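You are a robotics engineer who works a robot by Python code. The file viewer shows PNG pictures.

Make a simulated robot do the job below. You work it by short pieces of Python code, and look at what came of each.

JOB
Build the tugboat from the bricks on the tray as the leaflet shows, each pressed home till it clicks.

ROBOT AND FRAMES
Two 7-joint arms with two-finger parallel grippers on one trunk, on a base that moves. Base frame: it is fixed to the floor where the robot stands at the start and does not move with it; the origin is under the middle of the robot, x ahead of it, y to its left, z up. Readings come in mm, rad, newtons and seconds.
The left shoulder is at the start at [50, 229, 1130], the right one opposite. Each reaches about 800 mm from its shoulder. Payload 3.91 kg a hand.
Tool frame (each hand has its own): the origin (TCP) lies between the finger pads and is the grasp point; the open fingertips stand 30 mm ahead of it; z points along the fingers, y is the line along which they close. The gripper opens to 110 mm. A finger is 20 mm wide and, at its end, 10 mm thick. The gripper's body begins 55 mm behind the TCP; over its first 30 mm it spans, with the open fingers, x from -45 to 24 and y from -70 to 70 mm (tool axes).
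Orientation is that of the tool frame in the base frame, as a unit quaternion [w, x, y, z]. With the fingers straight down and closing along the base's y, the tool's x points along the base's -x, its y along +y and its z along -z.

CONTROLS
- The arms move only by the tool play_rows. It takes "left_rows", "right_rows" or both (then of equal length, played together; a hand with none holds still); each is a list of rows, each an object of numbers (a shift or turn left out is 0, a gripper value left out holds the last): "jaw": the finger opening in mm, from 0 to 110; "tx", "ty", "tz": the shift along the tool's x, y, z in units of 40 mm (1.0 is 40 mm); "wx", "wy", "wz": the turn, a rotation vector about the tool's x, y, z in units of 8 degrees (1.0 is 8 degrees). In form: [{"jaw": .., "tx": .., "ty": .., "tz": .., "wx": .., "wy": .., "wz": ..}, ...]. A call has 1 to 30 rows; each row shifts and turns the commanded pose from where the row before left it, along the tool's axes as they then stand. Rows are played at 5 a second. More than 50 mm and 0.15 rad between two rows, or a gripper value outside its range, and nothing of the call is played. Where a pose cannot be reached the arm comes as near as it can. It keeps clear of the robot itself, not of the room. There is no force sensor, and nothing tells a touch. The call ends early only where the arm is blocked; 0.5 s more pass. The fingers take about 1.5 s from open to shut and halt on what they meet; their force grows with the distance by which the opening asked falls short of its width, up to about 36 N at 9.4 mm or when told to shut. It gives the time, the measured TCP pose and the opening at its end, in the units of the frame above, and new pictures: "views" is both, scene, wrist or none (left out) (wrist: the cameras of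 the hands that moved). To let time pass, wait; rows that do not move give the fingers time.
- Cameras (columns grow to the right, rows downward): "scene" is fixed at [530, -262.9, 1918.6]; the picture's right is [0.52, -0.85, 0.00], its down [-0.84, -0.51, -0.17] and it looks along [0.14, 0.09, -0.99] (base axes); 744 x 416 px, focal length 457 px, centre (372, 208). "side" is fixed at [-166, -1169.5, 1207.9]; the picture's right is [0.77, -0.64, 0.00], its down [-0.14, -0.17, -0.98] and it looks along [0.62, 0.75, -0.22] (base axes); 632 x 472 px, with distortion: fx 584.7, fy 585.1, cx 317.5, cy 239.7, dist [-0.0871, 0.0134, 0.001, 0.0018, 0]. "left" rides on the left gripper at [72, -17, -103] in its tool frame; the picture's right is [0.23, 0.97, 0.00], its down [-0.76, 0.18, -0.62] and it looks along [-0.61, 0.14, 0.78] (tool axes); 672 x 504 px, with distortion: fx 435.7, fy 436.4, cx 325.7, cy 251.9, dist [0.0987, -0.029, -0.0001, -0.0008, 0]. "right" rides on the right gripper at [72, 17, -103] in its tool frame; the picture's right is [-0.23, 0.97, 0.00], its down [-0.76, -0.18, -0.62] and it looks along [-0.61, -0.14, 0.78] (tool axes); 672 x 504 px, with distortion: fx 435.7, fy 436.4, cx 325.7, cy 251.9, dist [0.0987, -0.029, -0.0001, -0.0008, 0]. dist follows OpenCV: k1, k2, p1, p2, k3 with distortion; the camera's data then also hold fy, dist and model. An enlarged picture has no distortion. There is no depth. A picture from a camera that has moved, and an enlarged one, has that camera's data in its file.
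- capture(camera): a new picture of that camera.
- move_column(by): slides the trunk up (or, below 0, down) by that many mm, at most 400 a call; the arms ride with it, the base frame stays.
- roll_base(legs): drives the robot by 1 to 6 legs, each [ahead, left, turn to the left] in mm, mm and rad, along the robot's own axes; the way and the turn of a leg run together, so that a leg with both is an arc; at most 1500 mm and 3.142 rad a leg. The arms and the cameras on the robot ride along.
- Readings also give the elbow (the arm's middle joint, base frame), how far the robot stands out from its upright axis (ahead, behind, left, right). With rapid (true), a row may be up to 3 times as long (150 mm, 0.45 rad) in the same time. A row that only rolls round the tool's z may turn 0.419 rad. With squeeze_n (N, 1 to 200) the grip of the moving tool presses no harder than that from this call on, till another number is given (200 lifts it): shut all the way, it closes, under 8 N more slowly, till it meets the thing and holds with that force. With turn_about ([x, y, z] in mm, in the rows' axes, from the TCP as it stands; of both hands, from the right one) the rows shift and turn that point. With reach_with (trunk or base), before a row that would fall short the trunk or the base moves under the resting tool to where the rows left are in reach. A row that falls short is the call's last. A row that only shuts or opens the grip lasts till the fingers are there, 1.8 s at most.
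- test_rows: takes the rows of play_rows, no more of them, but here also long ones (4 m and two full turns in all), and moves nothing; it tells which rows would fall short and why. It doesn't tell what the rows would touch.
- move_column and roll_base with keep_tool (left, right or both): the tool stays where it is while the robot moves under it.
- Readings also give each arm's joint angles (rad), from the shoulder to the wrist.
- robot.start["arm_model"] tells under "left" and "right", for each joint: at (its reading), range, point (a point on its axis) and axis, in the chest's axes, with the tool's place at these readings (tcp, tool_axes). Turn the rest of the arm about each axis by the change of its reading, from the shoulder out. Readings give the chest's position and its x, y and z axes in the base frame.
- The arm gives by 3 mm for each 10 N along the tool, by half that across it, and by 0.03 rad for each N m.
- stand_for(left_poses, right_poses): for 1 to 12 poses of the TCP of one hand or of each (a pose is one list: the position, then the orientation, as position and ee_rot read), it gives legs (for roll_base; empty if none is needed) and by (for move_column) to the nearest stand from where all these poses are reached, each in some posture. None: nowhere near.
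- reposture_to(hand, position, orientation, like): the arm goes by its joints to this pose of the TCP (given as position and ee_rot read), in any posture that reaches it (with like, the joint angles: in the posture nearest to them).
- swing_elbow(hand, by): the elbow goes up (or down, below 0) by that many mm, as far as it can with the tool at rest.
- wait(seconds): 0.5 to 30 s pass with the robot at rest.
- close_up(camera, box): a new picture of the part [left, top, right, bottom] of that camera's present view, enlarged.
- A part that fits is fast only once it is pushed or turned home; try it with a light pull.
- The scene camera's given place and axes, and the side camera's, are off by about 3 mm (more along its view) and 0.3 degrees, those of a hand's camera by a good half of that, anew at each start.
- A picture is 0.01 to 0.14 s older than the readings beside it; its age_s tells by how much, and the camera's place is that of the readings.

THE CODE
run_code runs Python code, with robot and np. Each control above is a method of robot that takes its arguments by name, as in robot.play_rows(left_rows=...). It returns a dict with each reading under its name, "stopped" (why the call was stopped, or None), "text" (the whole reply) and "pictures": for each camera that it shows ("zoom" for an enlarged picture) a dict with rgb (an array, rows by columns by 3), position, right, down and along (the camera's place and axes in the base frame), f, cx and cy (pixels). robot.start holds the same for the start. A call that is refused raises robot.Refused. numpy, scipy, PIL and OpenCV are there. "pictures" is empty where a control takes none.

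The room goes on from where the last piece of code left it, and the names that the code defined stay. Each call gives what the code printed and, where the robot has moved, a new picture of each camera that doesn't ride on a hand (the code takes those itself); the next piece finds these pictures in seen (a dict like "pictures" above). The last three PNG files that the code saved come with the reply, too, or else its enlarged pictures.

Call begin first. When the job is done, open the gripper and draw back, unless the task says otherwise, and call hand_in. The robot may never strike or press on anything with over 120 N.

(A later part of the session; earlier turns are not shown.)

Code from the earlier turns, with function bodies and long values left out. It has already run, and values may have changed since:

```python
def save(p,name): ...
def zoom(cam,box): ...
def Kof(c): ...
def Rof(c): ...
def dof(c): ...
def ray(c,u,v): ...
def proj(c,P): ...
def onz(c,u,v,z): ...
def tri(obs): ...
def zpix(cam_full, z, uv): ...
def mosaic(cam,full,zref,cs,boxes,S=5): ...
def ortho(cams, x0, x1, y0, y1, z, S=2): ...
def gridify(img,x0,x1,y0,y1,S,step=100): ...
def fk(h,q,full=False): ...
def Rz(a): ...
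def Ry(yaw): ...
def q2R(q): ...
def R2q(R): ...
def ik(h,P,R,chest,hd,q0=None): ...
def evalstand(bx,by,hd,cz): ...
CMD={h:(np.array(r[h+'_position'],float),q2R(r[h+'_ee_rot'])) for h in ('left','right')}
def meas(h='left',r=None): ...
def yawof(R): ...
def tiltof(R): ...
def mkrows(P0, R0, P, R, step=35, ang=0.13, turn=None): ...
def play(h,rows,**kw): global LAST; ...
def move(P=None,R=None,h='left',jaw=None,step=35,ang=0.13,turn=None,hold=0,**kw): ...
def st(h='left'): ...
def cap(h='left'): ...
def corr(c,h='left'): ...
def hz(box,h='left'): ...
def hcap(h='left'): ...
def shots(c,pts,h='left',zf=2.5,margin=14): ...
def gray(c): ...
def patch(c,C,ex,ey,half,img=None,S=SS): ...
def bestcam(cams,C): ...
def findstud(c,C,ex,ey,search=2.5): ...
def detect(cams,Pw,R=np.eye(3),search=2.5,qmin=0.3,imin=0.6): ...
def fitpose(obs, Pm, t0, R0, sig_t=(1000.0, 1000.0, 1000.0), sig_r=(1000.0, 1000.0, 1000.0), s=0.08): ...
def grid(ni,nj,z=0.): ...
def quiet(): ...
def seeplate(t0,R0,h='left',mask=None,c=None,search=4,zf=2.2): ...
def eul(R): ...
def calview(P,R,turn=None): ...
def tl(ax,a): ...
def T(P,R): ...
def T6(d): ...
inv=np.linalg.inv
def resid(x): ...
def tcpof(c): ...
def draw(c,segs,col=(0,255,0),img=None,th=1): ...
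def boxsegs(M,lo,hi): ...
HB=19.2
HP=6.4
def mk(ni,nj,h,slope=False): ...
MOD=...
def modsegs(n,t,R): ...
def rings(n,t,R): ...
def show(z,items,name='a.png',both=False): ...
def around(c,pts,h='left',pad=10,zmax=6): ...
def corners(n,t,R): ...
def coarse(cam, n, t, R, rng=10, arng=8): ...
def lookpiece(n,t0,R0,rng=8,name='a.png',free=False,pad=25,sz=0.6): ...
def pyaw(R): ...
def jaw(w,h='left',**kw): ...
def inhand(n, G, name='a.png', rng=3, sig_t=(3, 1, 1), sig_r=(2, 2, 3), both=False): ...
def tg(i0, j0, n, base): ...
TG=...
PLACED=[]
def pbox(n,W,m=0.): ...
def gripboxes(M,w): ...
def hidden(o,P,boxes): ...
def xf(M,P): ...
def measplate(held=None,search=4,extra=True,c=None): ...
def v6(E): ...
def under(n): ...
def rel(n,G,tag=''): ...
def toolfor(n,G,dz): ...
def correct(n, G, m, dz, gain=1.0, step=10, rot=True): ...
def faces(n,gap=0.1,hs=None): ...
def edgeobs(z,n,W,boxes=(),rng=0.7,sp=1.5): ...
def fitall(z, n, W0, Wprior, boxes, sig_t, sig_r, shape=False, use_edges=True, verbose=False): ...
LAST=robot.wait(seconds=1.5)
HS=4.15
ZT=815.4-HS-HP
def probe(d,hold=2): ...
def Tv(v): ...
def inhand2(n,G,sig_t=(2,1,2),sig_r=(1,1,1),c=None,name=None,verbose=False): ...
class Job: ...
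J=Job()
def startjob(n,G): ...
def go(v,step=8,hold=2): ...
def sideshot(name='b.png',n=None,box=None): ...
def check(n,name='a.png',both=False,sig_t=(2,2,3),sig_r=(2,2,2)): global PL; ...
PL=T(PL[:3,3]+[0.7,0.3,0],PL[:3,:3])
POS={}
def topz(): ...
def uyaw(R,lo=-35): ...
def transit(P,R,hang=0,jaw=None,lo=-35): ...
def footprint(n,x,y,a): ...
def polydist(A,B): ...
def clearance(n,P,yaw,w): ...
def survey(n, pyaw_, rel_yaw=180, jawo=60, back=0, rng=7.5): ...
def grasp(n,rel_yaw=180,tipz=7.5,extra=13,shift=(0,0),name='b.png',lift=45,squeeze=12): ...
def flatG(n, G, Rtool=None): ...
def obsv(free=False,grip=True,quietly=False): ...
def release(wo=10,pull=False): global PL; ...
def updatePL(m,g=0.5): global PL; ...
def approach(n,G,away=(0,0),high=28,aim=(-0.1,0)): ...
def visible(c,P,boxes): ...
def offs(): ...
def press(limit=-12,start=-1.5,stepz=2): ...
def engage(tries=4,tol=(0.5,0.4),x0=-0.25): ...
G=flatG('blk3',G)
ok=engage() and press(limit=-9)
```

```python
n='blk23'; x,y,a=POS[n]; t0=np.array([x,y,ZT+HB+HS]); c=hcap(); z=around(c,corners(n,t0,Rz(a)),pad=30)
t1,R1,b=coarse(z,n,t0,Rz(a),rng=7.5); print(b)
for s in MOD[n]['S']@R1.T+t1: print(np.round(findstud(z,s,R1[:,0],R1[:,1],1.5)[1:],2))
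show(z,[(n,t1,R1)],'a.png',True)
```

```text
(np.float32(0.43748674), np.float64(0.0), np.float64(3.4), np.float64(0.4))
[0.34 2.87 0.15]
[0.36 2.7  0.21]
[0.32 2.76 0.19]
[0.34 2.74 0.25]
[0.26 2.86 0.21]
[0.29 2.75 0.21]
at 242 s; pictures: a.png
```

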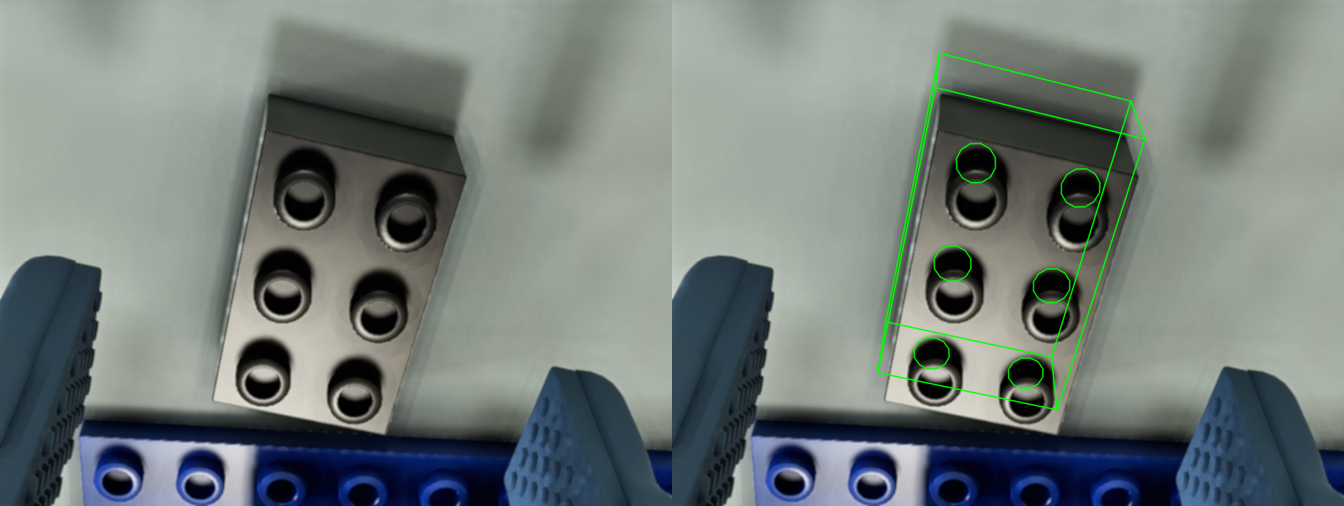

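```python
def bycorners(z,n,uv,zc,a0):
    P=np.array([onz(z,u,v,zc) for u,v in uv]); ce=P.mean(0)
    ang=[np.degrees(np.arctan2(*(P[(k+1)%4]-P[k])[[1,0]])) for k in range(4)]
    a=a0+np.mean([(g-a0+45)%90-45 for g in ang]); return T([ce[0],ce[1],zc+HS],Rz(a))
W0=bycorners(z,n,[(268,131),(466,177),(386,433),(214,400)],ZT+HB,-11)
W,i=fitall(z,n,W0,W0,[],(3,3,.5),(.1,.1,3)); print(W[:3,3].round(2),pyaw(W),i)
POS[n]=np.array([W[0,3],W[1,3],pyaw(W)]); show(z,[(n,W[:3,3],W[:3,:3])],'a.png')
def inhand2(n,G,sig_t=(2,1,2),sig_r=(1,1,1),c=None,name=None,verbose=False):
    c=c or hcap(); M=tcpof(c); W=M@G; z=around(c,corners(n,W[:3,3],W[:3,:3]),pad=12)
    for k in ('position','right','down','along'): z[k]=c[k]
    t1,R1,b=coarse(z,n,W[:3,3],W[:3,:3],rng=3,arng=2)
    W0=T(t1,R1) if np.linalg.norm(t1-W[:3,3])>0.8 and b[0]>0.45 else W
    Wn,i=fitall(z,n,W0,W,gripboxes(M,LAST['left_width']-0.6),sig_t,sig_r,verbose=verbose)
    if name: show(z,[(n,Wn[:3,3],Wn[:3,:3])],name)
    i['z']=z
    return inv(M)@Wn,i
G=grasp(n,tipz=7,name='b.png'); G=flatG(n,G)
```

```text
[ 654.2  -149.18  826.96] -10.391690504743766 {'x': array([-0.70384175,  0.13095457, -1.24285749,  0.08953782, -0.05614104, -0.01617666,  0.13010444,  4.1500301 ]), 'ns': 6, 'ne': 94, 'es': np.float64(0.06011384697740141), 'ee': np.float64(0.0996324313950725)}
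clearance [(21.8, 'plate'), (30.4, 'plate'), (39.8, 'green')]
above: offset in tool [-0.77  1.36  0.9 ] dyaw -0.18 (5, 77, np.float64(0.08))
down: [ 1.38  0.54  1.22  0.3   0.17 -0.23]
width 30.9
held: [ 1.68 -0.03  1.27  0.29  0.77  0.12] (5, 70, np.float64(0.04)) tip above underside 5.7 w 30.9
flat fit [-0.11 -0.03 -0.02 -0.28 -0.7   0.05] (6, 63, 0.13)
at 247 s; pictures: scene, side, a.png, b.png
```

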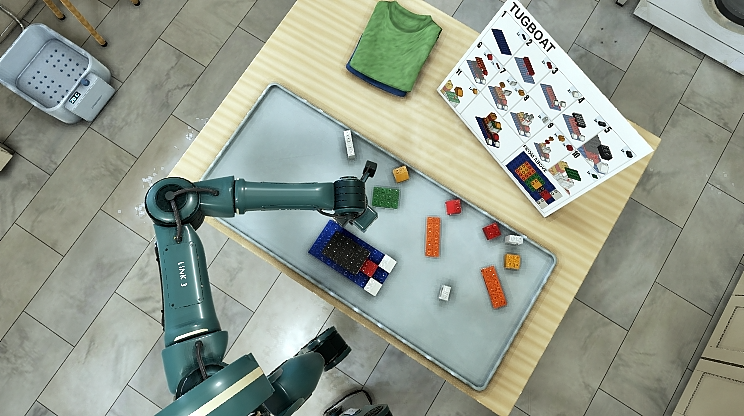

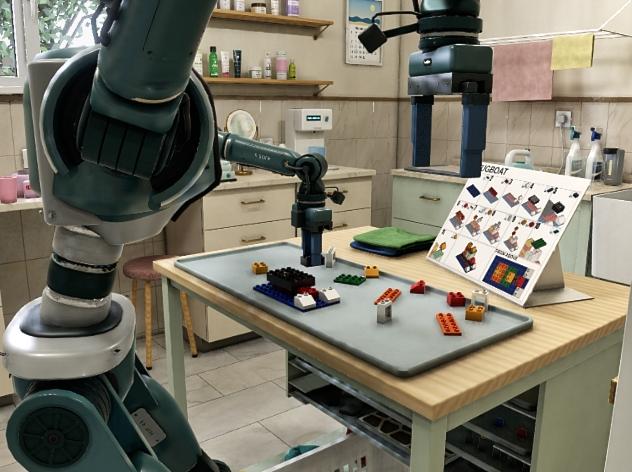

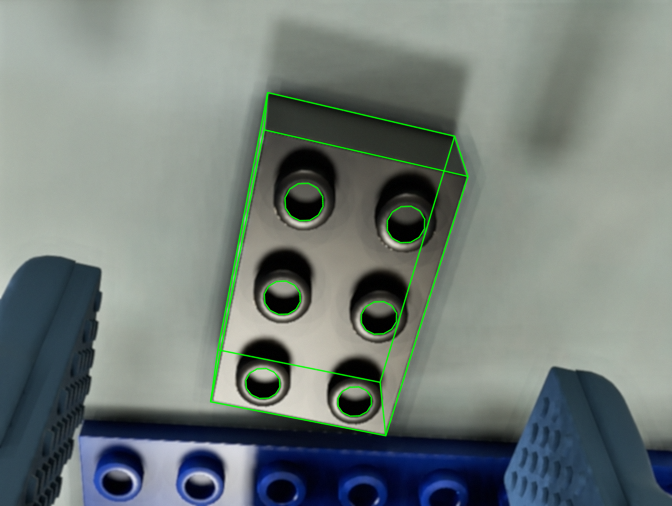

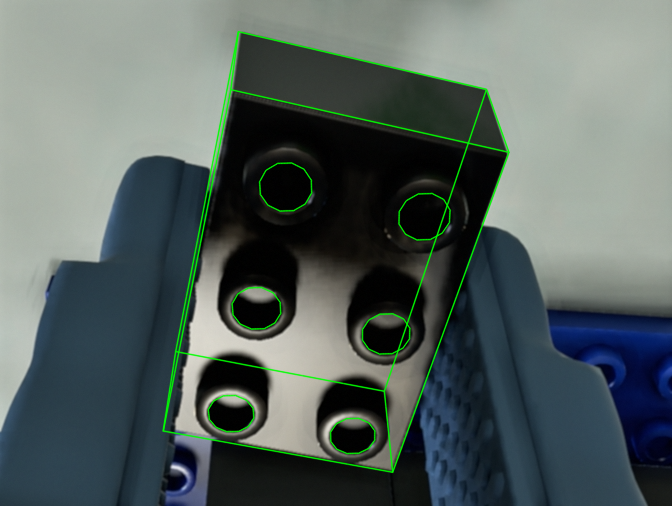

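```python
approach('blk23',G,away=(1.8,0),aim=(-0.1,0))
ok=engage() and press(limit=-9)
if ok: release()
sideshot('c.png')
```

```text
refit [0.1  0.06 0.19 0.01 0.03 0.14] (4, 68, 0.07)
aim [ 1.8  0.  28. ] rel [ 1.97  0.96 27.32 -0.22  0.05 -0.09] F~0 pl(11,0.05) [ 0.5  0.5 -0.5] 
aim [ 1.8  0.  26. ] rel [ 2.47  0.15 26.35 -0.15  0.03 -0.12] F~1 pl(13,0.07) [-0.4  0.4  0.3] 
aim [ 1.8  0.  14. ] rel [ 2.91 -0.72 14.08 -0.25  0.18 -0.11] F~0 pl(9,0.04) [-0.4 -0.5 -0.1] 
aim [0.8 0.  8. ] rel [ 0.31 -0.45  7.95  0.18  0.37 -0.1 ] F~-0 pl(9,0.04) [-0.8  0.1  0.5] 
aim [-0.1  0.   5.8] rel [-0.07  0.59  6.6   0.15  0.35 -0.08] F~2 pl(9,0.06) [-0.8  0.2  0.2] 
aim [-0.1  0.   4. ] rel [-0.6   0.02  3.65  0.02  0.04  0.18] F~-1 pl(11,0.05) [-0.9  0.1  0.1] 
aim [-0.1  0.   1.8] rel [-0.42 -0.1   2.94  0.09  0.08  0.01] F~3 pl(9,0.04) [-0.9  1.1  1.1] slip [ 0.  -0.   0.1  0.   0.  -0.1] (4,68,0.04)
aim [-0.1  0.   0.3] rel [-0.41 -0.12  2.66  0.18  0.13  0.04] F~8 pl(9,0.04) [-0.9  1.2  1.1] slip [ 0.1 -0.   0.1  0.   0.  -0.1] (4,66,0.04)
aim [-0.1  0.  -1.5] rel [-0.42 -0.09  2.46  0.13  0.17  0.08] F~13 pl(10,0.03) [-0.9  1.2  1.1] slip [ 0.  -0.   0.1  0.   0.  -0. ] (3,68,0.06)
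aim [-0.1  0.  -3.5] rel [-0.37 -0.08  0.83  0.24  0.36  0.08] F~14 pl(11,0.03) [-0.1 -0.6 -0.3] slip [ 0.  -0.   0.1  0.   0.  -0.1] (4,70,0.03)
aim [-0.1  0.  -5.5] rel [-0.42 -0.07 -0.45  0.32  0.26  0.01] F~17 pl(8,0.04) [ 0.6  0.7 -0.2] slip [ 0.1  0.   0.   0.   0.  -0.1] (5,69,0.03)
aim [-0.1  0.  -8. ] rel [-0.41 -0.08 -0.46  0.26  0.3   0.01] F~25 pl(8,0.04) [ 0.6  0.6 -0.3] slip [ 0.1 -0.   0.   0.   0.1 -0.1] (4,69,0.03)
CHECK blk23 [-0.28 -0.07 -0.29  0.    0.38  0.04] (5,74,0.09) plate(23) [-0.7 -0.3  1.1] dyaw 0.21
at 262 s; pictures: scene, side, a.png, c.png
```

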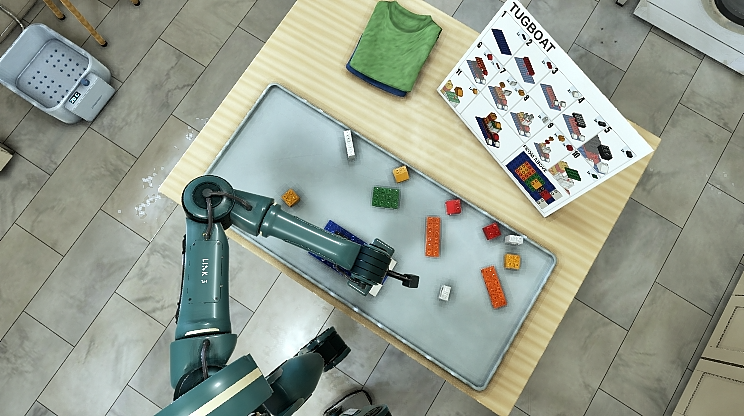

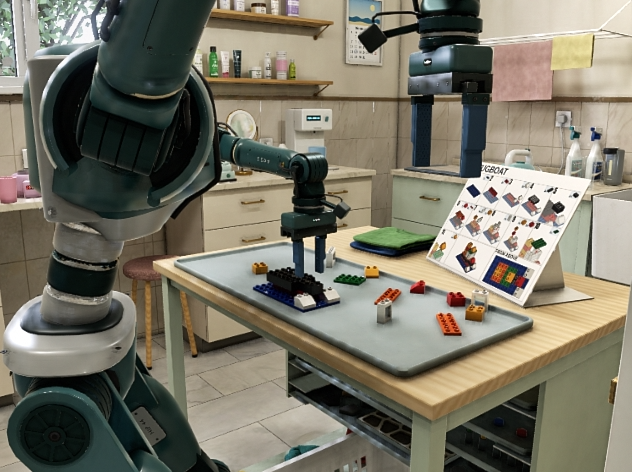

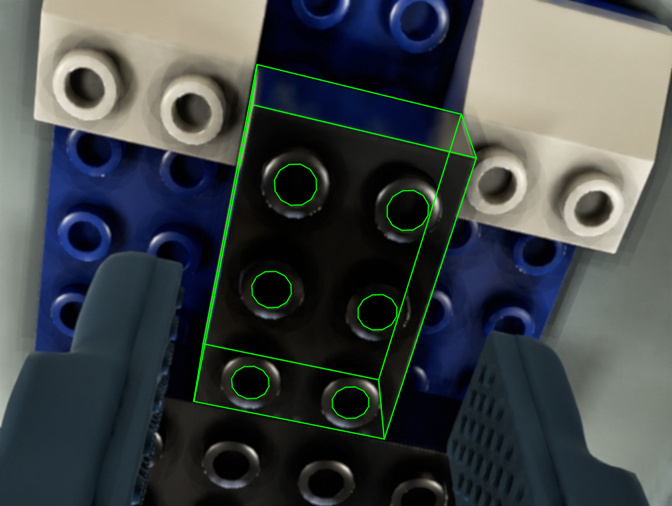

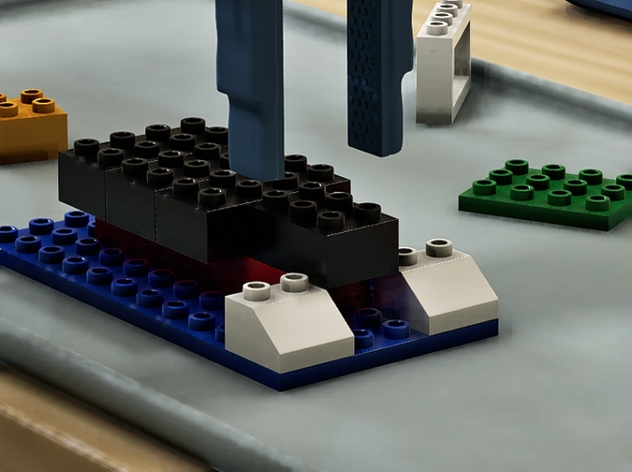

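```python
def multiview(yaws,z,names,ctr=(0,0),back=15):
    rays={}
    for yw in yaws:
        R=Ry(yw); P=xf(PL,np.array([[ctr[0],ctr[1],0.]]))[0]; P[2]=z
        transit(P+back*R[:,0],R,jaw=110)
        m=measplate(extra=False); c=m['c']; Wi=inv(m['W'])
        boxes=gripboxes(m['M'],110)+[pbox(k,m['W']@TG[k]) for k in PLACED]
        lab=[(k,j) for k in names for j in range(len(MOD[k]['S']))]; Pm=np.vstack([xf(TG[k],MOD[k]['S']) for k in names]); Pw=xf(m['W'],Pm)
        v=np.where(visible(c,Pw,boxes))[0]
        if len(v)==0: continue
        cams=shots(c,Pw[v],'left',3)
        for zz in cams:
            for k in ('position','right','down','along'): zz[k]=c[k]
        obs=detect(cams,Pw[v],m['W'][:3,:3],search=2,qmin=.45,imin=.7)
        print('yaw',yw,'plate studs',m['n'],np.median(m['e']).round(3),'others',len(obs),(m['W'][:3,3]-PL[:3,3]).round(1))
        for o in obs: rays.setdefault(lab[v[o['k']]][0],[]).append((Pm[v[o['k']]],xf(Wi,o['o'][None])[0],Wi[:3,:3]@o['d']))
    for k,L_ in rays.items():
        A=np.zeros((3,3));b=np.zeros(3)
        for p,o,d in L_:
            Mx=np.eye(3)-np.outer(d,d);A+=Mx;b+=Mx@(o-p)
        print(k,len(L_),np.linalg.solve(A+1e-3*np.eye(3),b).round(2),'cond %.2f'%np.linalg.eigvalsh(A)[0])
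multiview([88,0,178,262],930,['ws1','ws2','blk1','blk2','blk3','blk23']); quiet()
```

```text
yaw 88 plate studs 12 0.035 others 27 [-0.6  0.9 -0.3]
yaw 0 plate studs 16 0.027 others 24 [-1.5  0.2 -0. ]
yaw 178 plate studs 12 0.033 others 18 [-0.5  0.6 -0.6]
Traceback (most recent call last):
  File "code47", line 23, in <module>
    multiview([88,0,178,262],930,['ws1','ws2','blk1','blk2','blk3','blk23']); quiet()
    ~~~~~~~~~^^^^^^^^^^^^^^^^^^^^^^^^^^^^^^^^^^^^^^^^^^^^^^^^^^^^^^^^^^^^^^^
  File "code47", line 7, in multiview
    m=measplate(extra=False); c=m['c']; Wi=inv(m['W'])
  File "code27", line 34, in measplate
    cams=shots(c,xf(PL,Pm),'left',2.2)
  File "code18", line 14, in shots
    lo=np.clip(uv.min(0)-margin,0,[672,504]); hi=np.clip(uv.max(0)+margin,0,[672,504])
               ~~~~~~^^^
ValueError: zero-size array to reduction operation minimum which has no identity
at 278 s; pictures: scene, side, 1113_zoom.png, 1114_zoom.png, 1115_zoom.png
```

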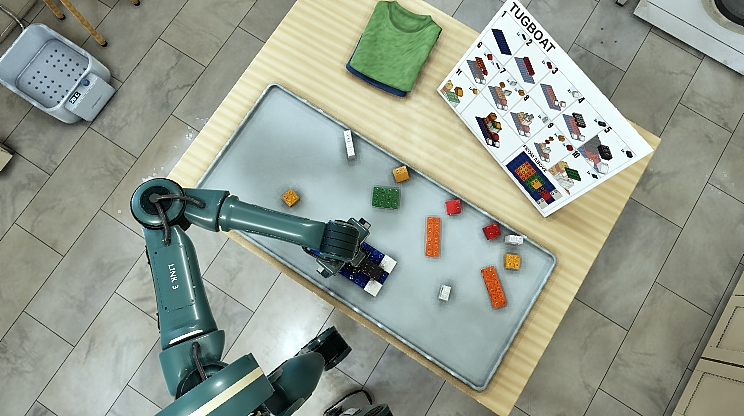

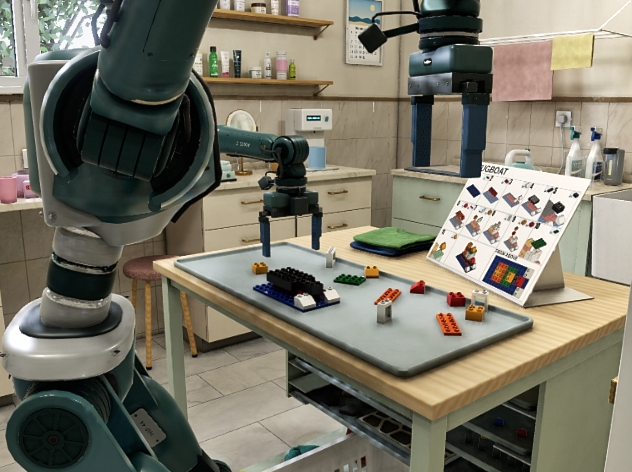

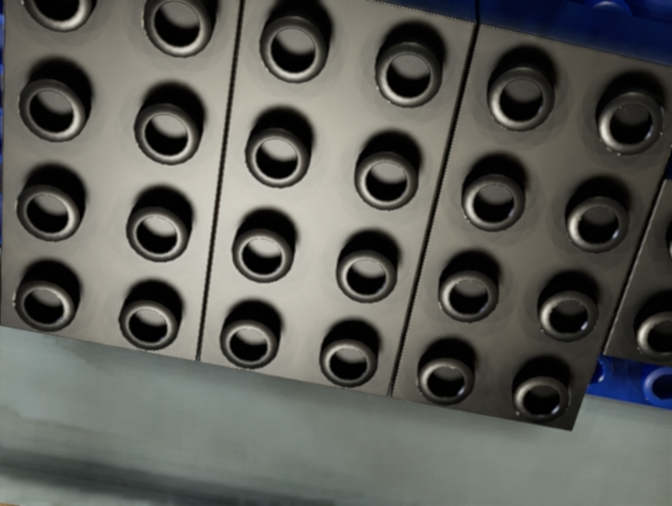

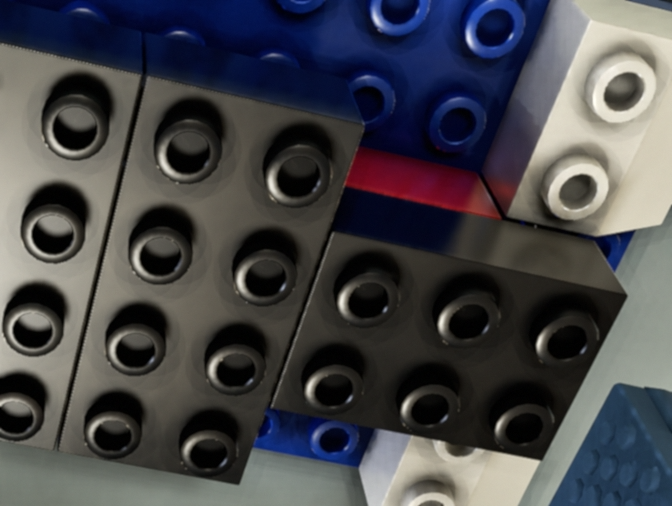

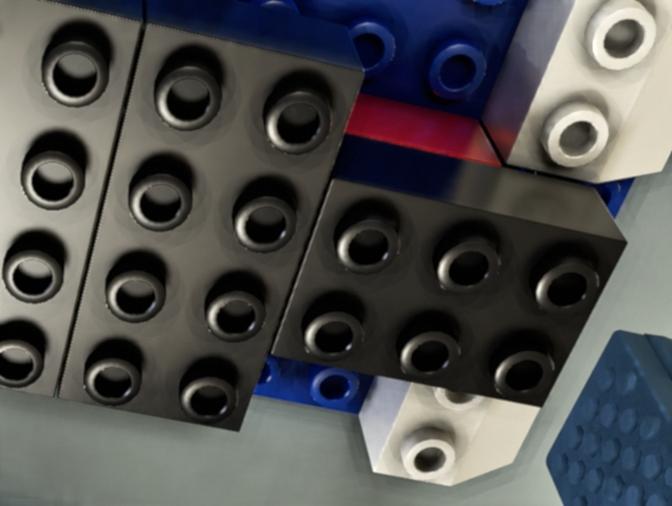

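```python
multiview([200,88,0],945,['ws1','ws2','blk1','blk2','blk3','blk23'],back=35); quiet()
```

```text
yaw 200 plate studs 14 0.04 others 24 [-0.5  0.6  0.1]
yaw 88 plate studs 13 0.028 others 32 [-0.8  0.5  0.3]
yaw 0 plate studs 17 0.029 others 25 [-0.7  0.2 -0.2]
ws1 5 [-0.1   0.1   0.12] cond 0.83
ws2 3 [-0.17 -0.07  0.16] cond 0.47
blk1 17 [ 0.35 -0.06  0.28] cond 2.28
blk2 22 [ 0.04 -0.14  0.24] cond 4.88
blk3 18 [ 0.02 -0.17  0.04] cond 3.84
blk23 16 [ 0.01 -0.26  0.19] cond 3.46
at 289 s; pictures: scene, side, q.png
```

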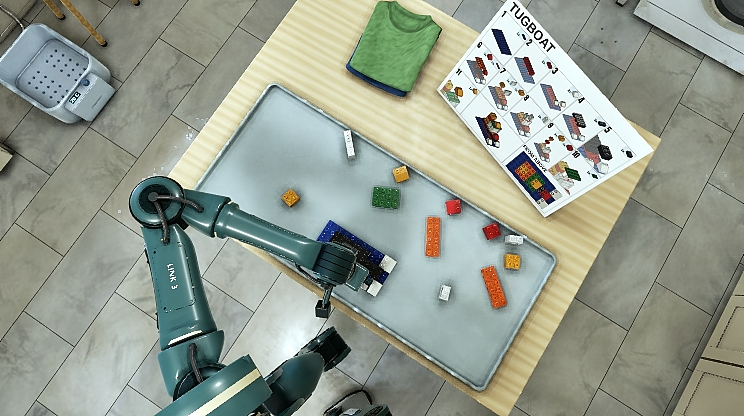

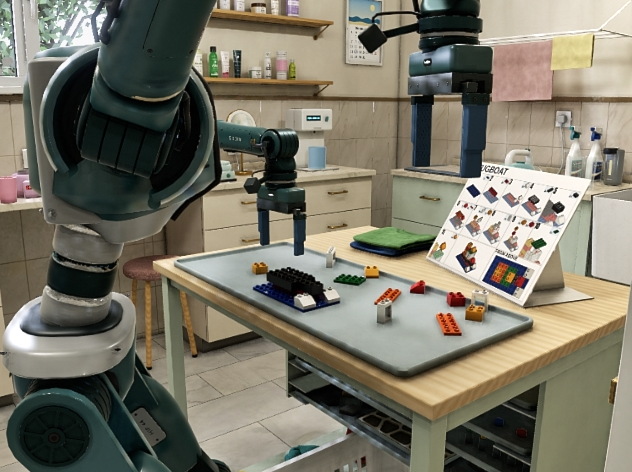

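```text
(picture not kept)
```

```python
def lookpiece(n,t0,R0,rng=8,name='a.png',free=False,pad=25,sz=0.6):
    c=hcap(); z=around(c,corners(n,t0,R0),pad=pad); S=MOD[n]['S']; J.lz=z
    t1,R1,b=coarse(z,n,t0,R0,rng=rng)
    obs=detect([z],S@R1.T+t1,R1,search=1.5)
    if len(obs)<2: show(z,[(n,t1,R1)],'a.png',True); raise RuntimeError('studs not found %s'%(b,))
    t2,R2,e=fitpose(obs,S,t1,R1,(20,20,20 if free else sz),(3,3,10) if free else (0.1,0.1,10))
    print(n,'score %.2f'%b[0],'studs',len(obs),'/',len(S),t2.round(2),eul(R2),'err',e.max().round(2))
    if name: show(z,[(n,t2,R2)],name)
    return t2,R2,z
print(POS['or1'])
t,R=survey('or1',28,rel_yaw=90,jawo=110)
print(clearance('or1',t,pyaw(R)+90,110))
t,R,z=lookpiece('or1',t,R,free=True,name=None)
```

```text
[ 712.  -338.5   28. ]
left t 293.7 pos [ 712.4 -339.   884.4] cmd-meas [-0.4  0.5  0.6] yaw 118.15 tilt [0.02 0.26] w 109.8 q [1.211, 0.674, -1.353, 1.363, -1.845, 1.508, 0.021] elbow [560.5, -81.2, 1099.4] chest [125.3, -331.3, 1185.2]
or1 score 0.82 studs 12 / 12 [ 711.55 -338.22  814.98] [27.78  0.01  0.01] err 0.04
[(22.6, 'rslope'), (49.6, 'rim'), (51.2, 'winB')]
or1 score 0.82 studs 12 / 12 [ 711.53 -338.22  814.97] [27.79  0.05  0.05] err 0.05
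at 294 s; pictures: scene, side, a.png
```

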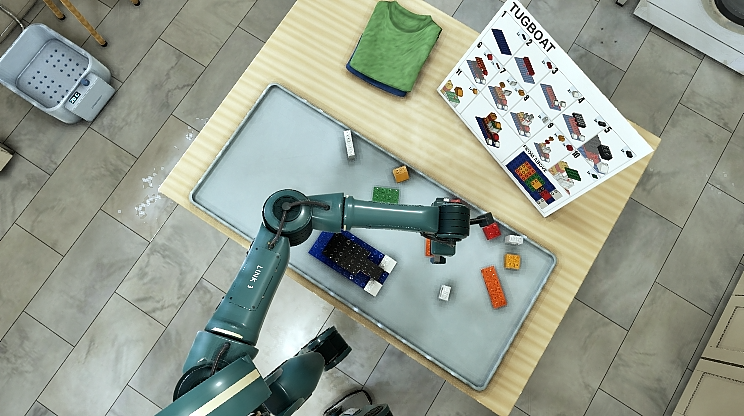

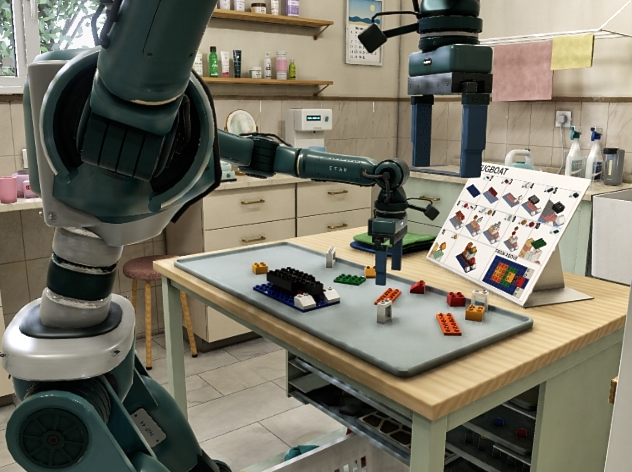

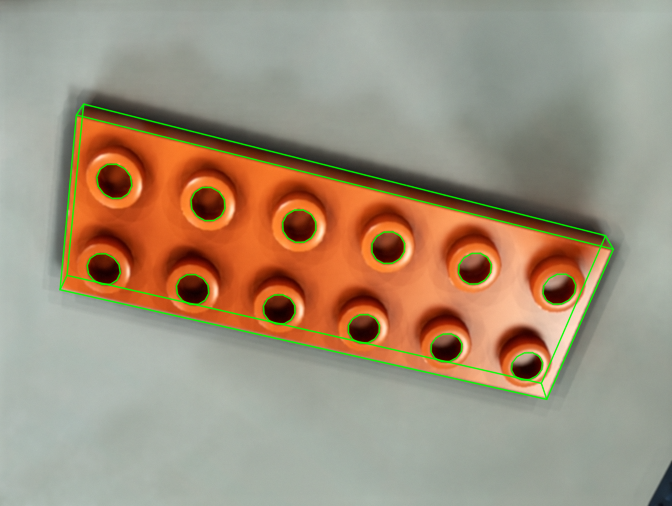

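```python
def studpose(n,G):
    c=hcap(); M=tcpof(c); W=M@G; S=MOD[n]['S']; cams=shots(c,xf(W,S),'left',2.2,margin=20)
    for z in cams:
        for k in ('position','right','down','along'): z[k]=c[k]
    t,R=W[:3,3],W[:3,:3]
    for s in (3,1):
        obs=detect(cams,S@R.T+t,R,search=s); t,R,e=fitpose(obs,S,t,R,(5,5,5),(.3,.3,3))
    return inv(M)@T(t,R),len(obs)
n='or1'; x,y,a=POS[n]; R=Ry(a+90); Wp=T([x,y,ZT+HP+HS],Rz(a)); P=np.array([x,y,ZT+30.])
move(P+[0,0,16],R,step=15,hold=2)
Gm,k=studpose(n,inv(T(P+[0,0,16],R))@Wp); print(Gm[:3,3].round(2),k); P=P+R@np.r_[Gm[:2,3],0]
Wp[:2,3]=P[:2]
for tip in (5,3,2,1,0,-1,-2):
    move(P+[0,0,tip],step=6,hold=2); Gm,k=studpose(n,inv(T(P+[0,0,max(tip,0)],R))@Wp)
    print(tip,Gm[:3,3].round(2),'tip over underside %.2f'%((Gm@under(n))[2,3]-30),k,meas()[0][2]-30-ZT)
move(P+[0,0,3],step=6,hold=2); quiet()
```

```text
[ 0.13  1.16 35.05] 12
5 [ 0.07 -0.55 24.19] tip over underside 4.74 12 4.75
3 [ 0.02 -0.6  22.12] tip over underside 2.67 12 2.6499999999999773
2 [ 0.07  0.38 21.08] tip over underside 1.63 12 1.4499999999999318
1 [-0.3   0.05 20.58] tip over underside 1.13 12 0.9499999999999318
0 [ 0.04 -0.17 20.6 ] tip over underside 1.15 12 0.9499999999999318
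-1 [ 0.05 -0.17 20.59] tip over underside 1.14 12 0.9499999999999318
-2 [ 0.05 -0.17 20.59] tip over underside 1.14 12 0.9499999999999318
at 301 s; pictures: scene, side, q.png
```

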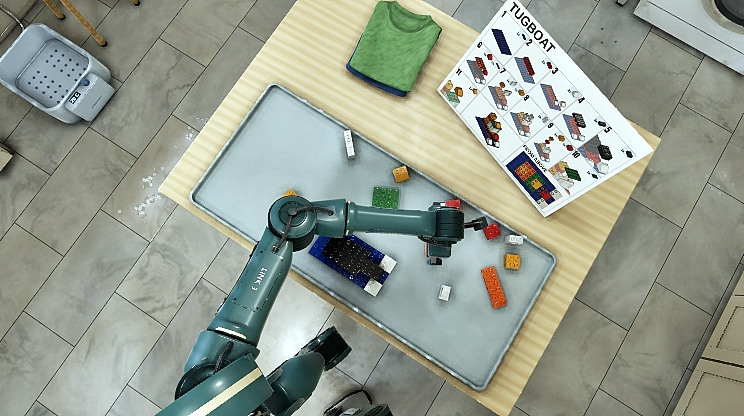

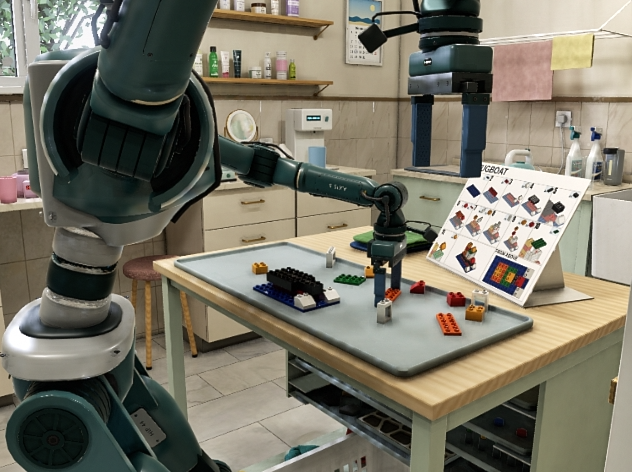

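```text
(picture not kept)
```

```python
Gm,k=studpose(n,inv(T(P+[0,0,3],R))@Wp); print('tip',(Gm@under(n))[2,3]-31.14,Gm[:3,3].round(2))
jaw(82); print(LAST['left_width'])
move(P+[0,0,9],step=4); move(P+[0,0,50],step=15,hold=2)
Gm[1,3]=0; G,i=inhand2(n,Gm,name='a.png'); print(v6(inv(Gm)@G).round(2),i['ns'],i['ne'],i['ee'],LAST['left_width'])
G=flatG(n,G); print('tip',(G@under(n))[2,3]-31.14)
approach(n,G,aim=(0,0))
sideshot('c.png'); save(J.m['c'],'b.png')
```

```text
tip 0.9365590451043673 [ 0.37 -0.46 21.53]
94.8
[-0.02  0.1  -0.29  0.97  0.14  0.15] 12 136 0.11658936610039519 94.8
flat fit [-0.01 -0.07  0.12 -0.97 -0.18 -0.08] (12, 145, 0.19)
tip 1.1128561302473585
refit [ 0.    0.02 -0.08 -0.01 -0.    0.01] (12, 160, 0.02)
aim [ 0.  0. 28.] rel [ 0.69  0.69 27.66 -0.53  0.13  0.19] F~0 pl(21,0.05) [-0.9  1.   0.7] 
aim [ 0.  0. 26.] rel [-0.12  0.05 26.05  0.13 -0.01 -0.34] F~0 pl(21,0.04) [-1.5  0.5 -0.2] 
aim [0. 0. 8.] rel [ 0.17  0.69  7.13  0.2   0.04 -0.27] F~-2 pl(21,0.04) [-0.9 -0.5  0.1] 
aim [0.  0.  5.8] rel [-0.68  0.09  6.12  0.18  0.02  0.23] F~1 pl(20,0.05) [-1.2 -0.5 -0.2]
at 312 s; pictures: scene, side, a.png, c.png, b.png
```

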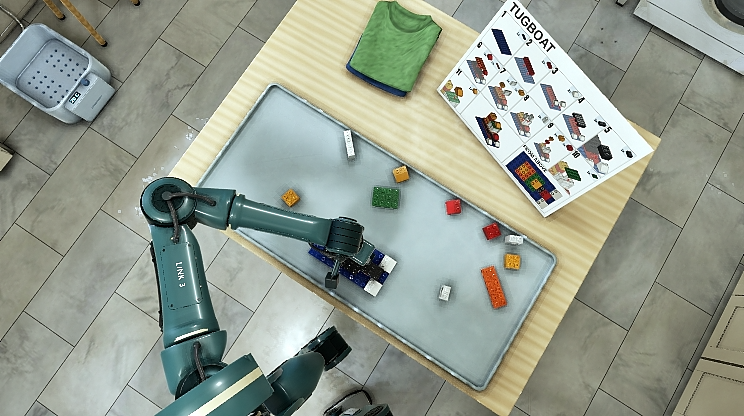

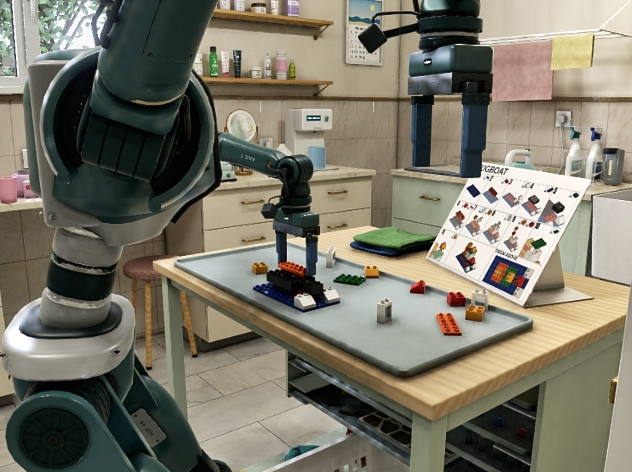

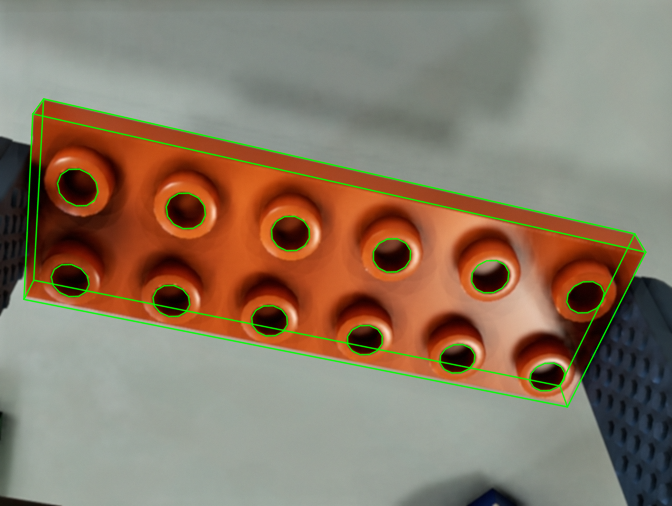

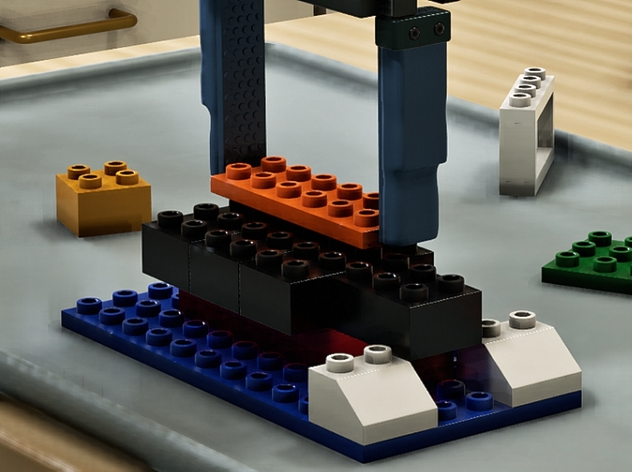

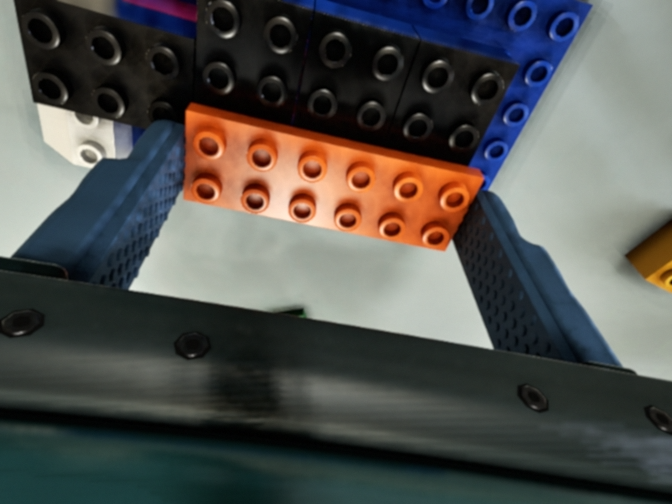

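```python
ok=engage(tol=(0.35,0.45),x0=0)
sideshot('c.png'); save(J.z,'a.png')
```

```text
aim [0. 0. 4.] rel [-0.6   0.06  4.05  0.26  0.02  0.22] F~0 pl(20,0.04) [-0.9 -0.4  0.9] 
aim [0.  0.  1.8] rel [-0.03  0.29  3.44  0.34  0.05  0.02] F~5 pl(20,0.07) [-2.6 -1.3 -0.9] slip [ 0. -0.  0. -0.  0.  0.] (12,161,0.03)
aim [0.  0.  0.3] rel [-0.03  0.29  3.29  0.39 -0.    0.02] F~10 pl(20,0.06) [-2.6 -1.2 -1. ] slip [-0.  0.  0. -0.  0.  0.] (12,161,0.03)
at 314 s; pictures: scene, side, c.png, a.png
```

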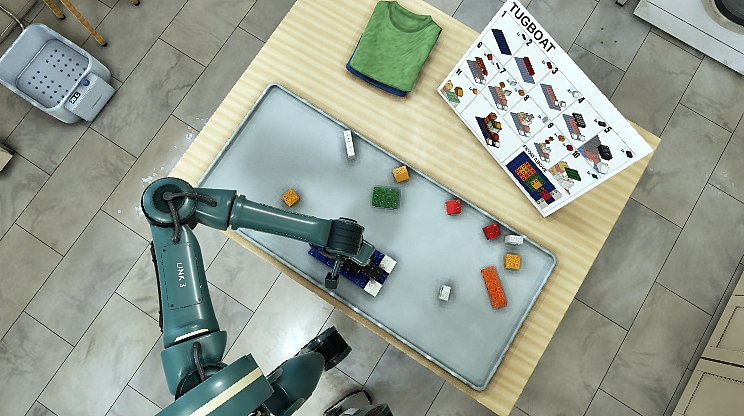

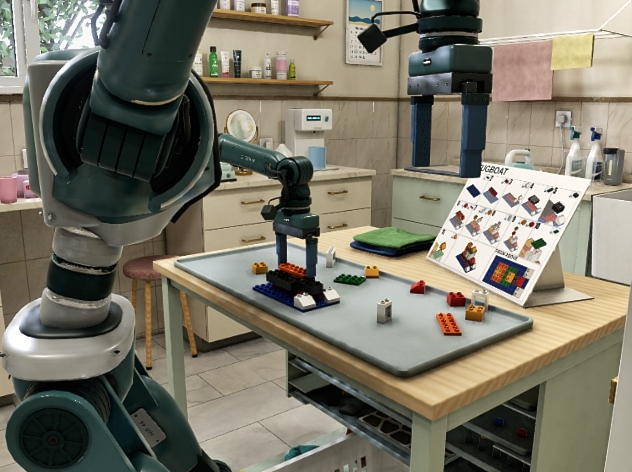

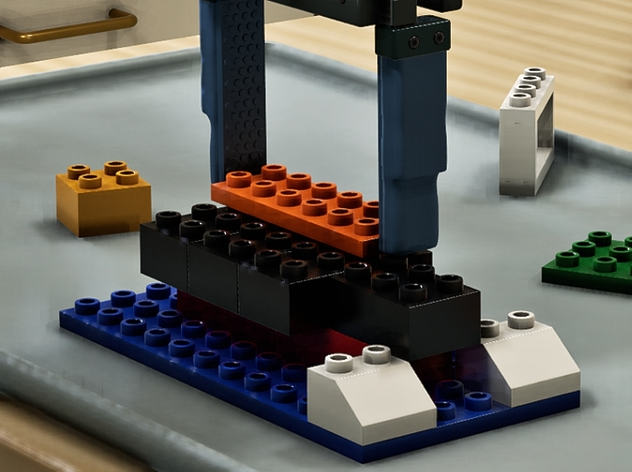

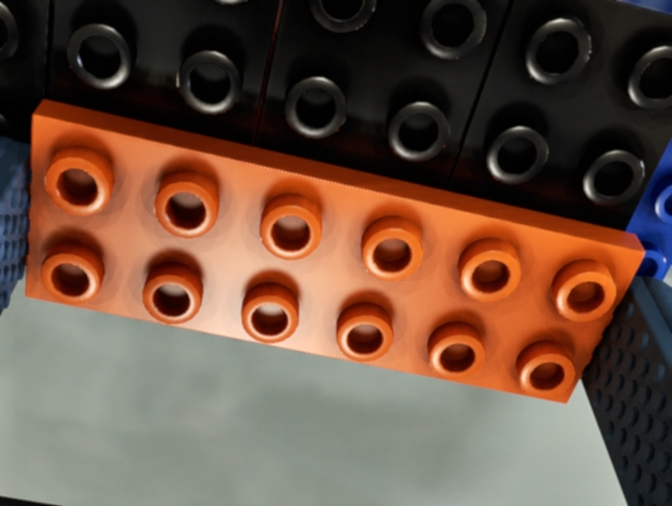

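```python
TIP=31.14
def seatpose(n,guess_dz,extra_boxes=()):
    # pose of a loose-sitting piece relative to its seat, by its studs and edges
    global PLACED
    c=hcap(); M=tcpof(c); Gx=inv(M)@PL@T([0,0,guess_dz],np.eye(3))@TG[n]
    m=measplate((n,Gx),c=c); seat=m['W']@TG[n]; W=seat@T([0,0,guess_dz],np.eye(3)); S=MOD[n]['S']
    v=np.where(visible(c,xf(W,S),gripboxes(M,LAST['left_width'])+[pbox(k,m['W']@TG[k]) for k in PLACED if k!=n]))[0]
    cams=shots(c,xf(W,S[v]),'left',2.5,margin=22)
    for z in cams:
        for k in ('position','right','down','along'): z[k]=c[k]
    t,R=W[:3,3],W[:3,:3]
    for s in (3,1):
        obs=detect(cams,S[v]@R.T+t,R,search=s); t,R,e=fitpose(obs,S[v],t,R,(.4,.4,4),(1.5,1.5,.5),s=0.06)
    return v6(inv(seat)@T(t,R)),m,len(obs)
def tippress(n,tyaw,jw,shift=(0,0),Fs=(10,25,35,45,52,60,68),dz0=3.3):
    Wt=PL@TG[n]; P=xf(Wt,np.array([[shift[0],shift[1],TIP]]))[0]; R=Ry(pyaw(PL)+tyaw)
    move(P+[0,0,dz0+7],R,step=10,jaw=jw,hold=7)
    E,m,k=seatpose(n,dz0); print('before',E.round(2),k,m['n'],'w',LAST['left_width'])
    true=PL@inv(m['W'])@m['M']; off=true[:3,3]-CMD['left'][0]; print('tool offset',off.round(2)); P=P-off; dz=E[2]; z0=dz
    move(P+[0,0,dz+1],step=4,hold=1)
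    for F in Fs:
        move(P+[0,0,dz-0.3*F],step=3,hold=2)
        E,m,k=seatpose(n,max(dz,0)); true=PL@inv(m['W'])@m['M']
        zt=true[2,3]-Wt[2,3]-TIP; print('F %.0f'%((true[2,3]-off[2]-CMD['left'][0][2])/.3),'tip %.2f'%zt,'piece',E.round(2),k,m['n'])
        if zt<0.5: break
        dz=min(dz,zt)
    move(P+[0,0,0],step=5); move(P+[0,0,12],step=6,hold=2)
    E,m,k=seatpose(n,0); print('after',E.round(2),k,m['n']); updatePL(m)
    return E
go([*J.aim,2.8]); jaw(108); move(CMD['left'][0]+[0,0,16],step=6,hold=1)
m=measplate((n,inv(T(*meas()))@PL@TG[n])); updatePL(m,1.0)
E=tippress('or1',90,38,shift=(0,-1.5))
sideshot('c.png')
```

```text
Traceback (most recent call last):
  File "code27", line 41, in measplate
    t,R,e=fitpose(obs,Pm,t,R,(20,20,20),(3,3,5))
          ~~~~~~~^^^^^^^^^^^^^^^^^^^^^^^^^^^^^^^
  File "code18", line 75, in fitpose
    x=least_squares(lambda x:np.r_[(res(x)*w[:,None]).ravel()/s,x[:3]/np.array(sig_t),x[3:]/np.array(sig_r)],x).x
      ~~~~~~~~~~~~~^^^^^^^^^^^^^^^^^^^^^^^^^^^^^^^^^^^^^^^^^^^^^^^^^^^^^^^^^^^^^^^^^^^^^^^^^^^^^^^^^^^^^^^^^^^^
  File "code18", line 75, in <lambda>
    x=least_squares(lambda x:np.r_[(res(x)*w[:,None]).ravel()/s,x[:3]/np.array(sig_t),x[3:]/np.array(sig_r)],x).x
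                                    ~~~^^^
  File "code18", line 72, in res
    R=Rot.from_rotvec(np.radians(x[3:])).as_matrix()@R0; return np.cross(Pm[k]@R.T+t0+x[:3]-O,D)
                                                                         ~~~~~~~~~~~~~~~~~~^~
ValueError: operands could not be broadcast together with shapes (0,3) (0,)
at 316 s; pictures: scene, side, 1236_zoom.png, 1237_zoom.png
```

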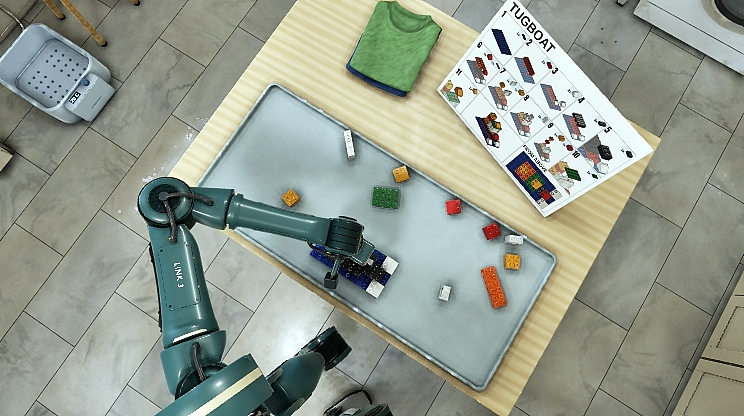

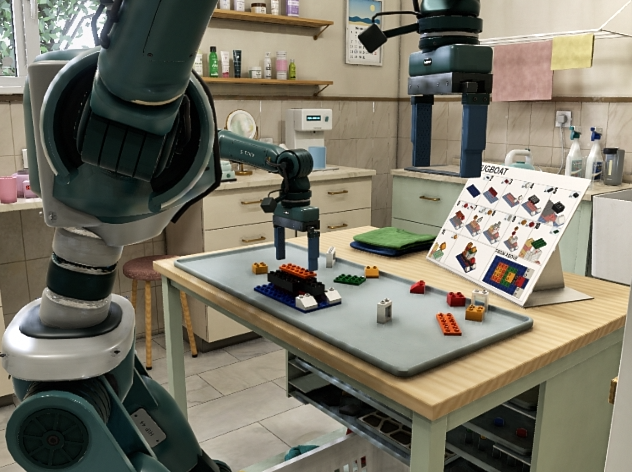

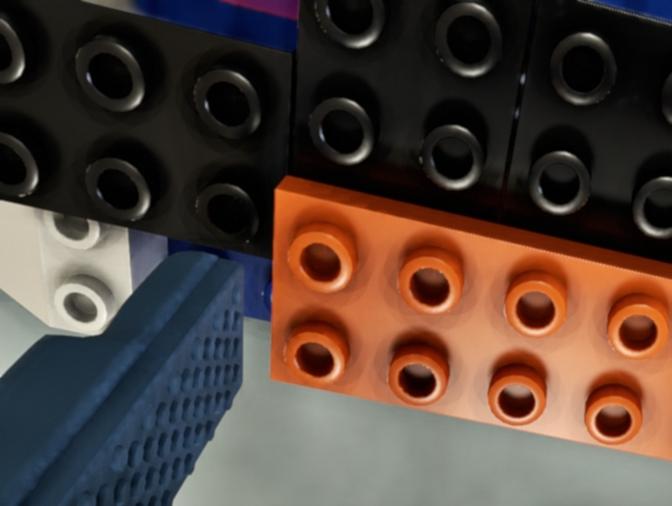

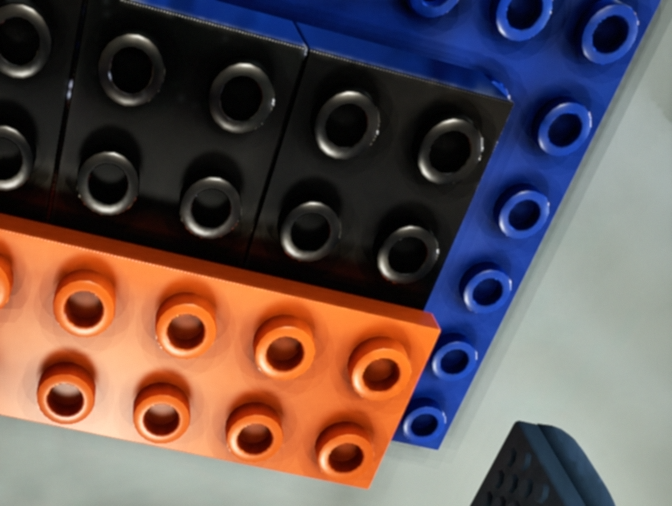

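```python
def findplate(held=None):
    global PL
    P0=PL.copy(); c=hcap(); best=None
    for d in [(0,0),(6,0),(-6,0),(0,6),(0,-6)]:
        PL=P0@T([d[0],d[1],0],np.eye(3))
        try: m=measplate(held,c=c)
        except Exception as e: continue
        print(d,m['n'],m['nv'],np.median(m['e']).round(2),(m['W'][:3,3]-P0[:3,3]).round(1),round(pyaw(m['W'])-pyaw(P0),2))
        if np.median(m['e'])<0.15 and (best is None or m['n']>best['n']): best=m
        if best and best['n']>0.8*best['nv']: break
    PL=P0; updatePL(best,1.0); return best
m=findplate((n,inv(T(*meas()))@PL@TG[n]))
z=hz([0,0,672,378*4/3]); show(z,[(k,(m['W']@TG[k])[:3,3],(m['W']@TG[k])[:3,:3]) for k in ['blk1','blk23','or1']]+[('plate',m['W'][:3,3],m['W'][:3,:3])])
print(seatpose(n,3.3)[0].round(2))
```

```text
(6, 0) 19 23 0.08 [-2.7 -6.1  0. ] 0.38
[-0.04  0.16  3.28  0.58 -0.05 -0.03]
at 316 s; pictures: a.png
```

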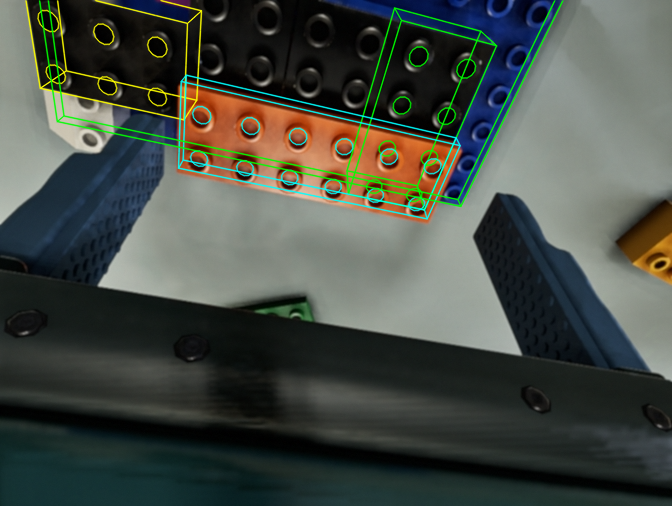

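```python
E=tippress('or1',90,38,shift=(0,-1.5))
sideshot('c.png')
```

```text
before [0.04 0.09 3.48 0.34 0.17 0.07] 6 22 w 38.4
tool offset [-1.33  0.1  -0.38]
F 10 tip 3.45 piece [ 0.01  0.12  3.41  0.21 -0.06  0.06] 6 24
F 24 tip 3.12 piece [ 0.02  0.11  3.13  0.37 -0.05  0.03] 6 23
F 34 tip 2.90 piece [-0.01  0.1   2.9   0.57 -0.08  0.02] 6 24
F 36 tip 0.07 piece [ 0.04  0.13  0.1   0.36 -0.02 -0.02] 6 24
after [-0.01  0.07  0.13  0.72 -0.1  -0.06] 7 25
at 324 s; pictures: scene, side, c.png
```

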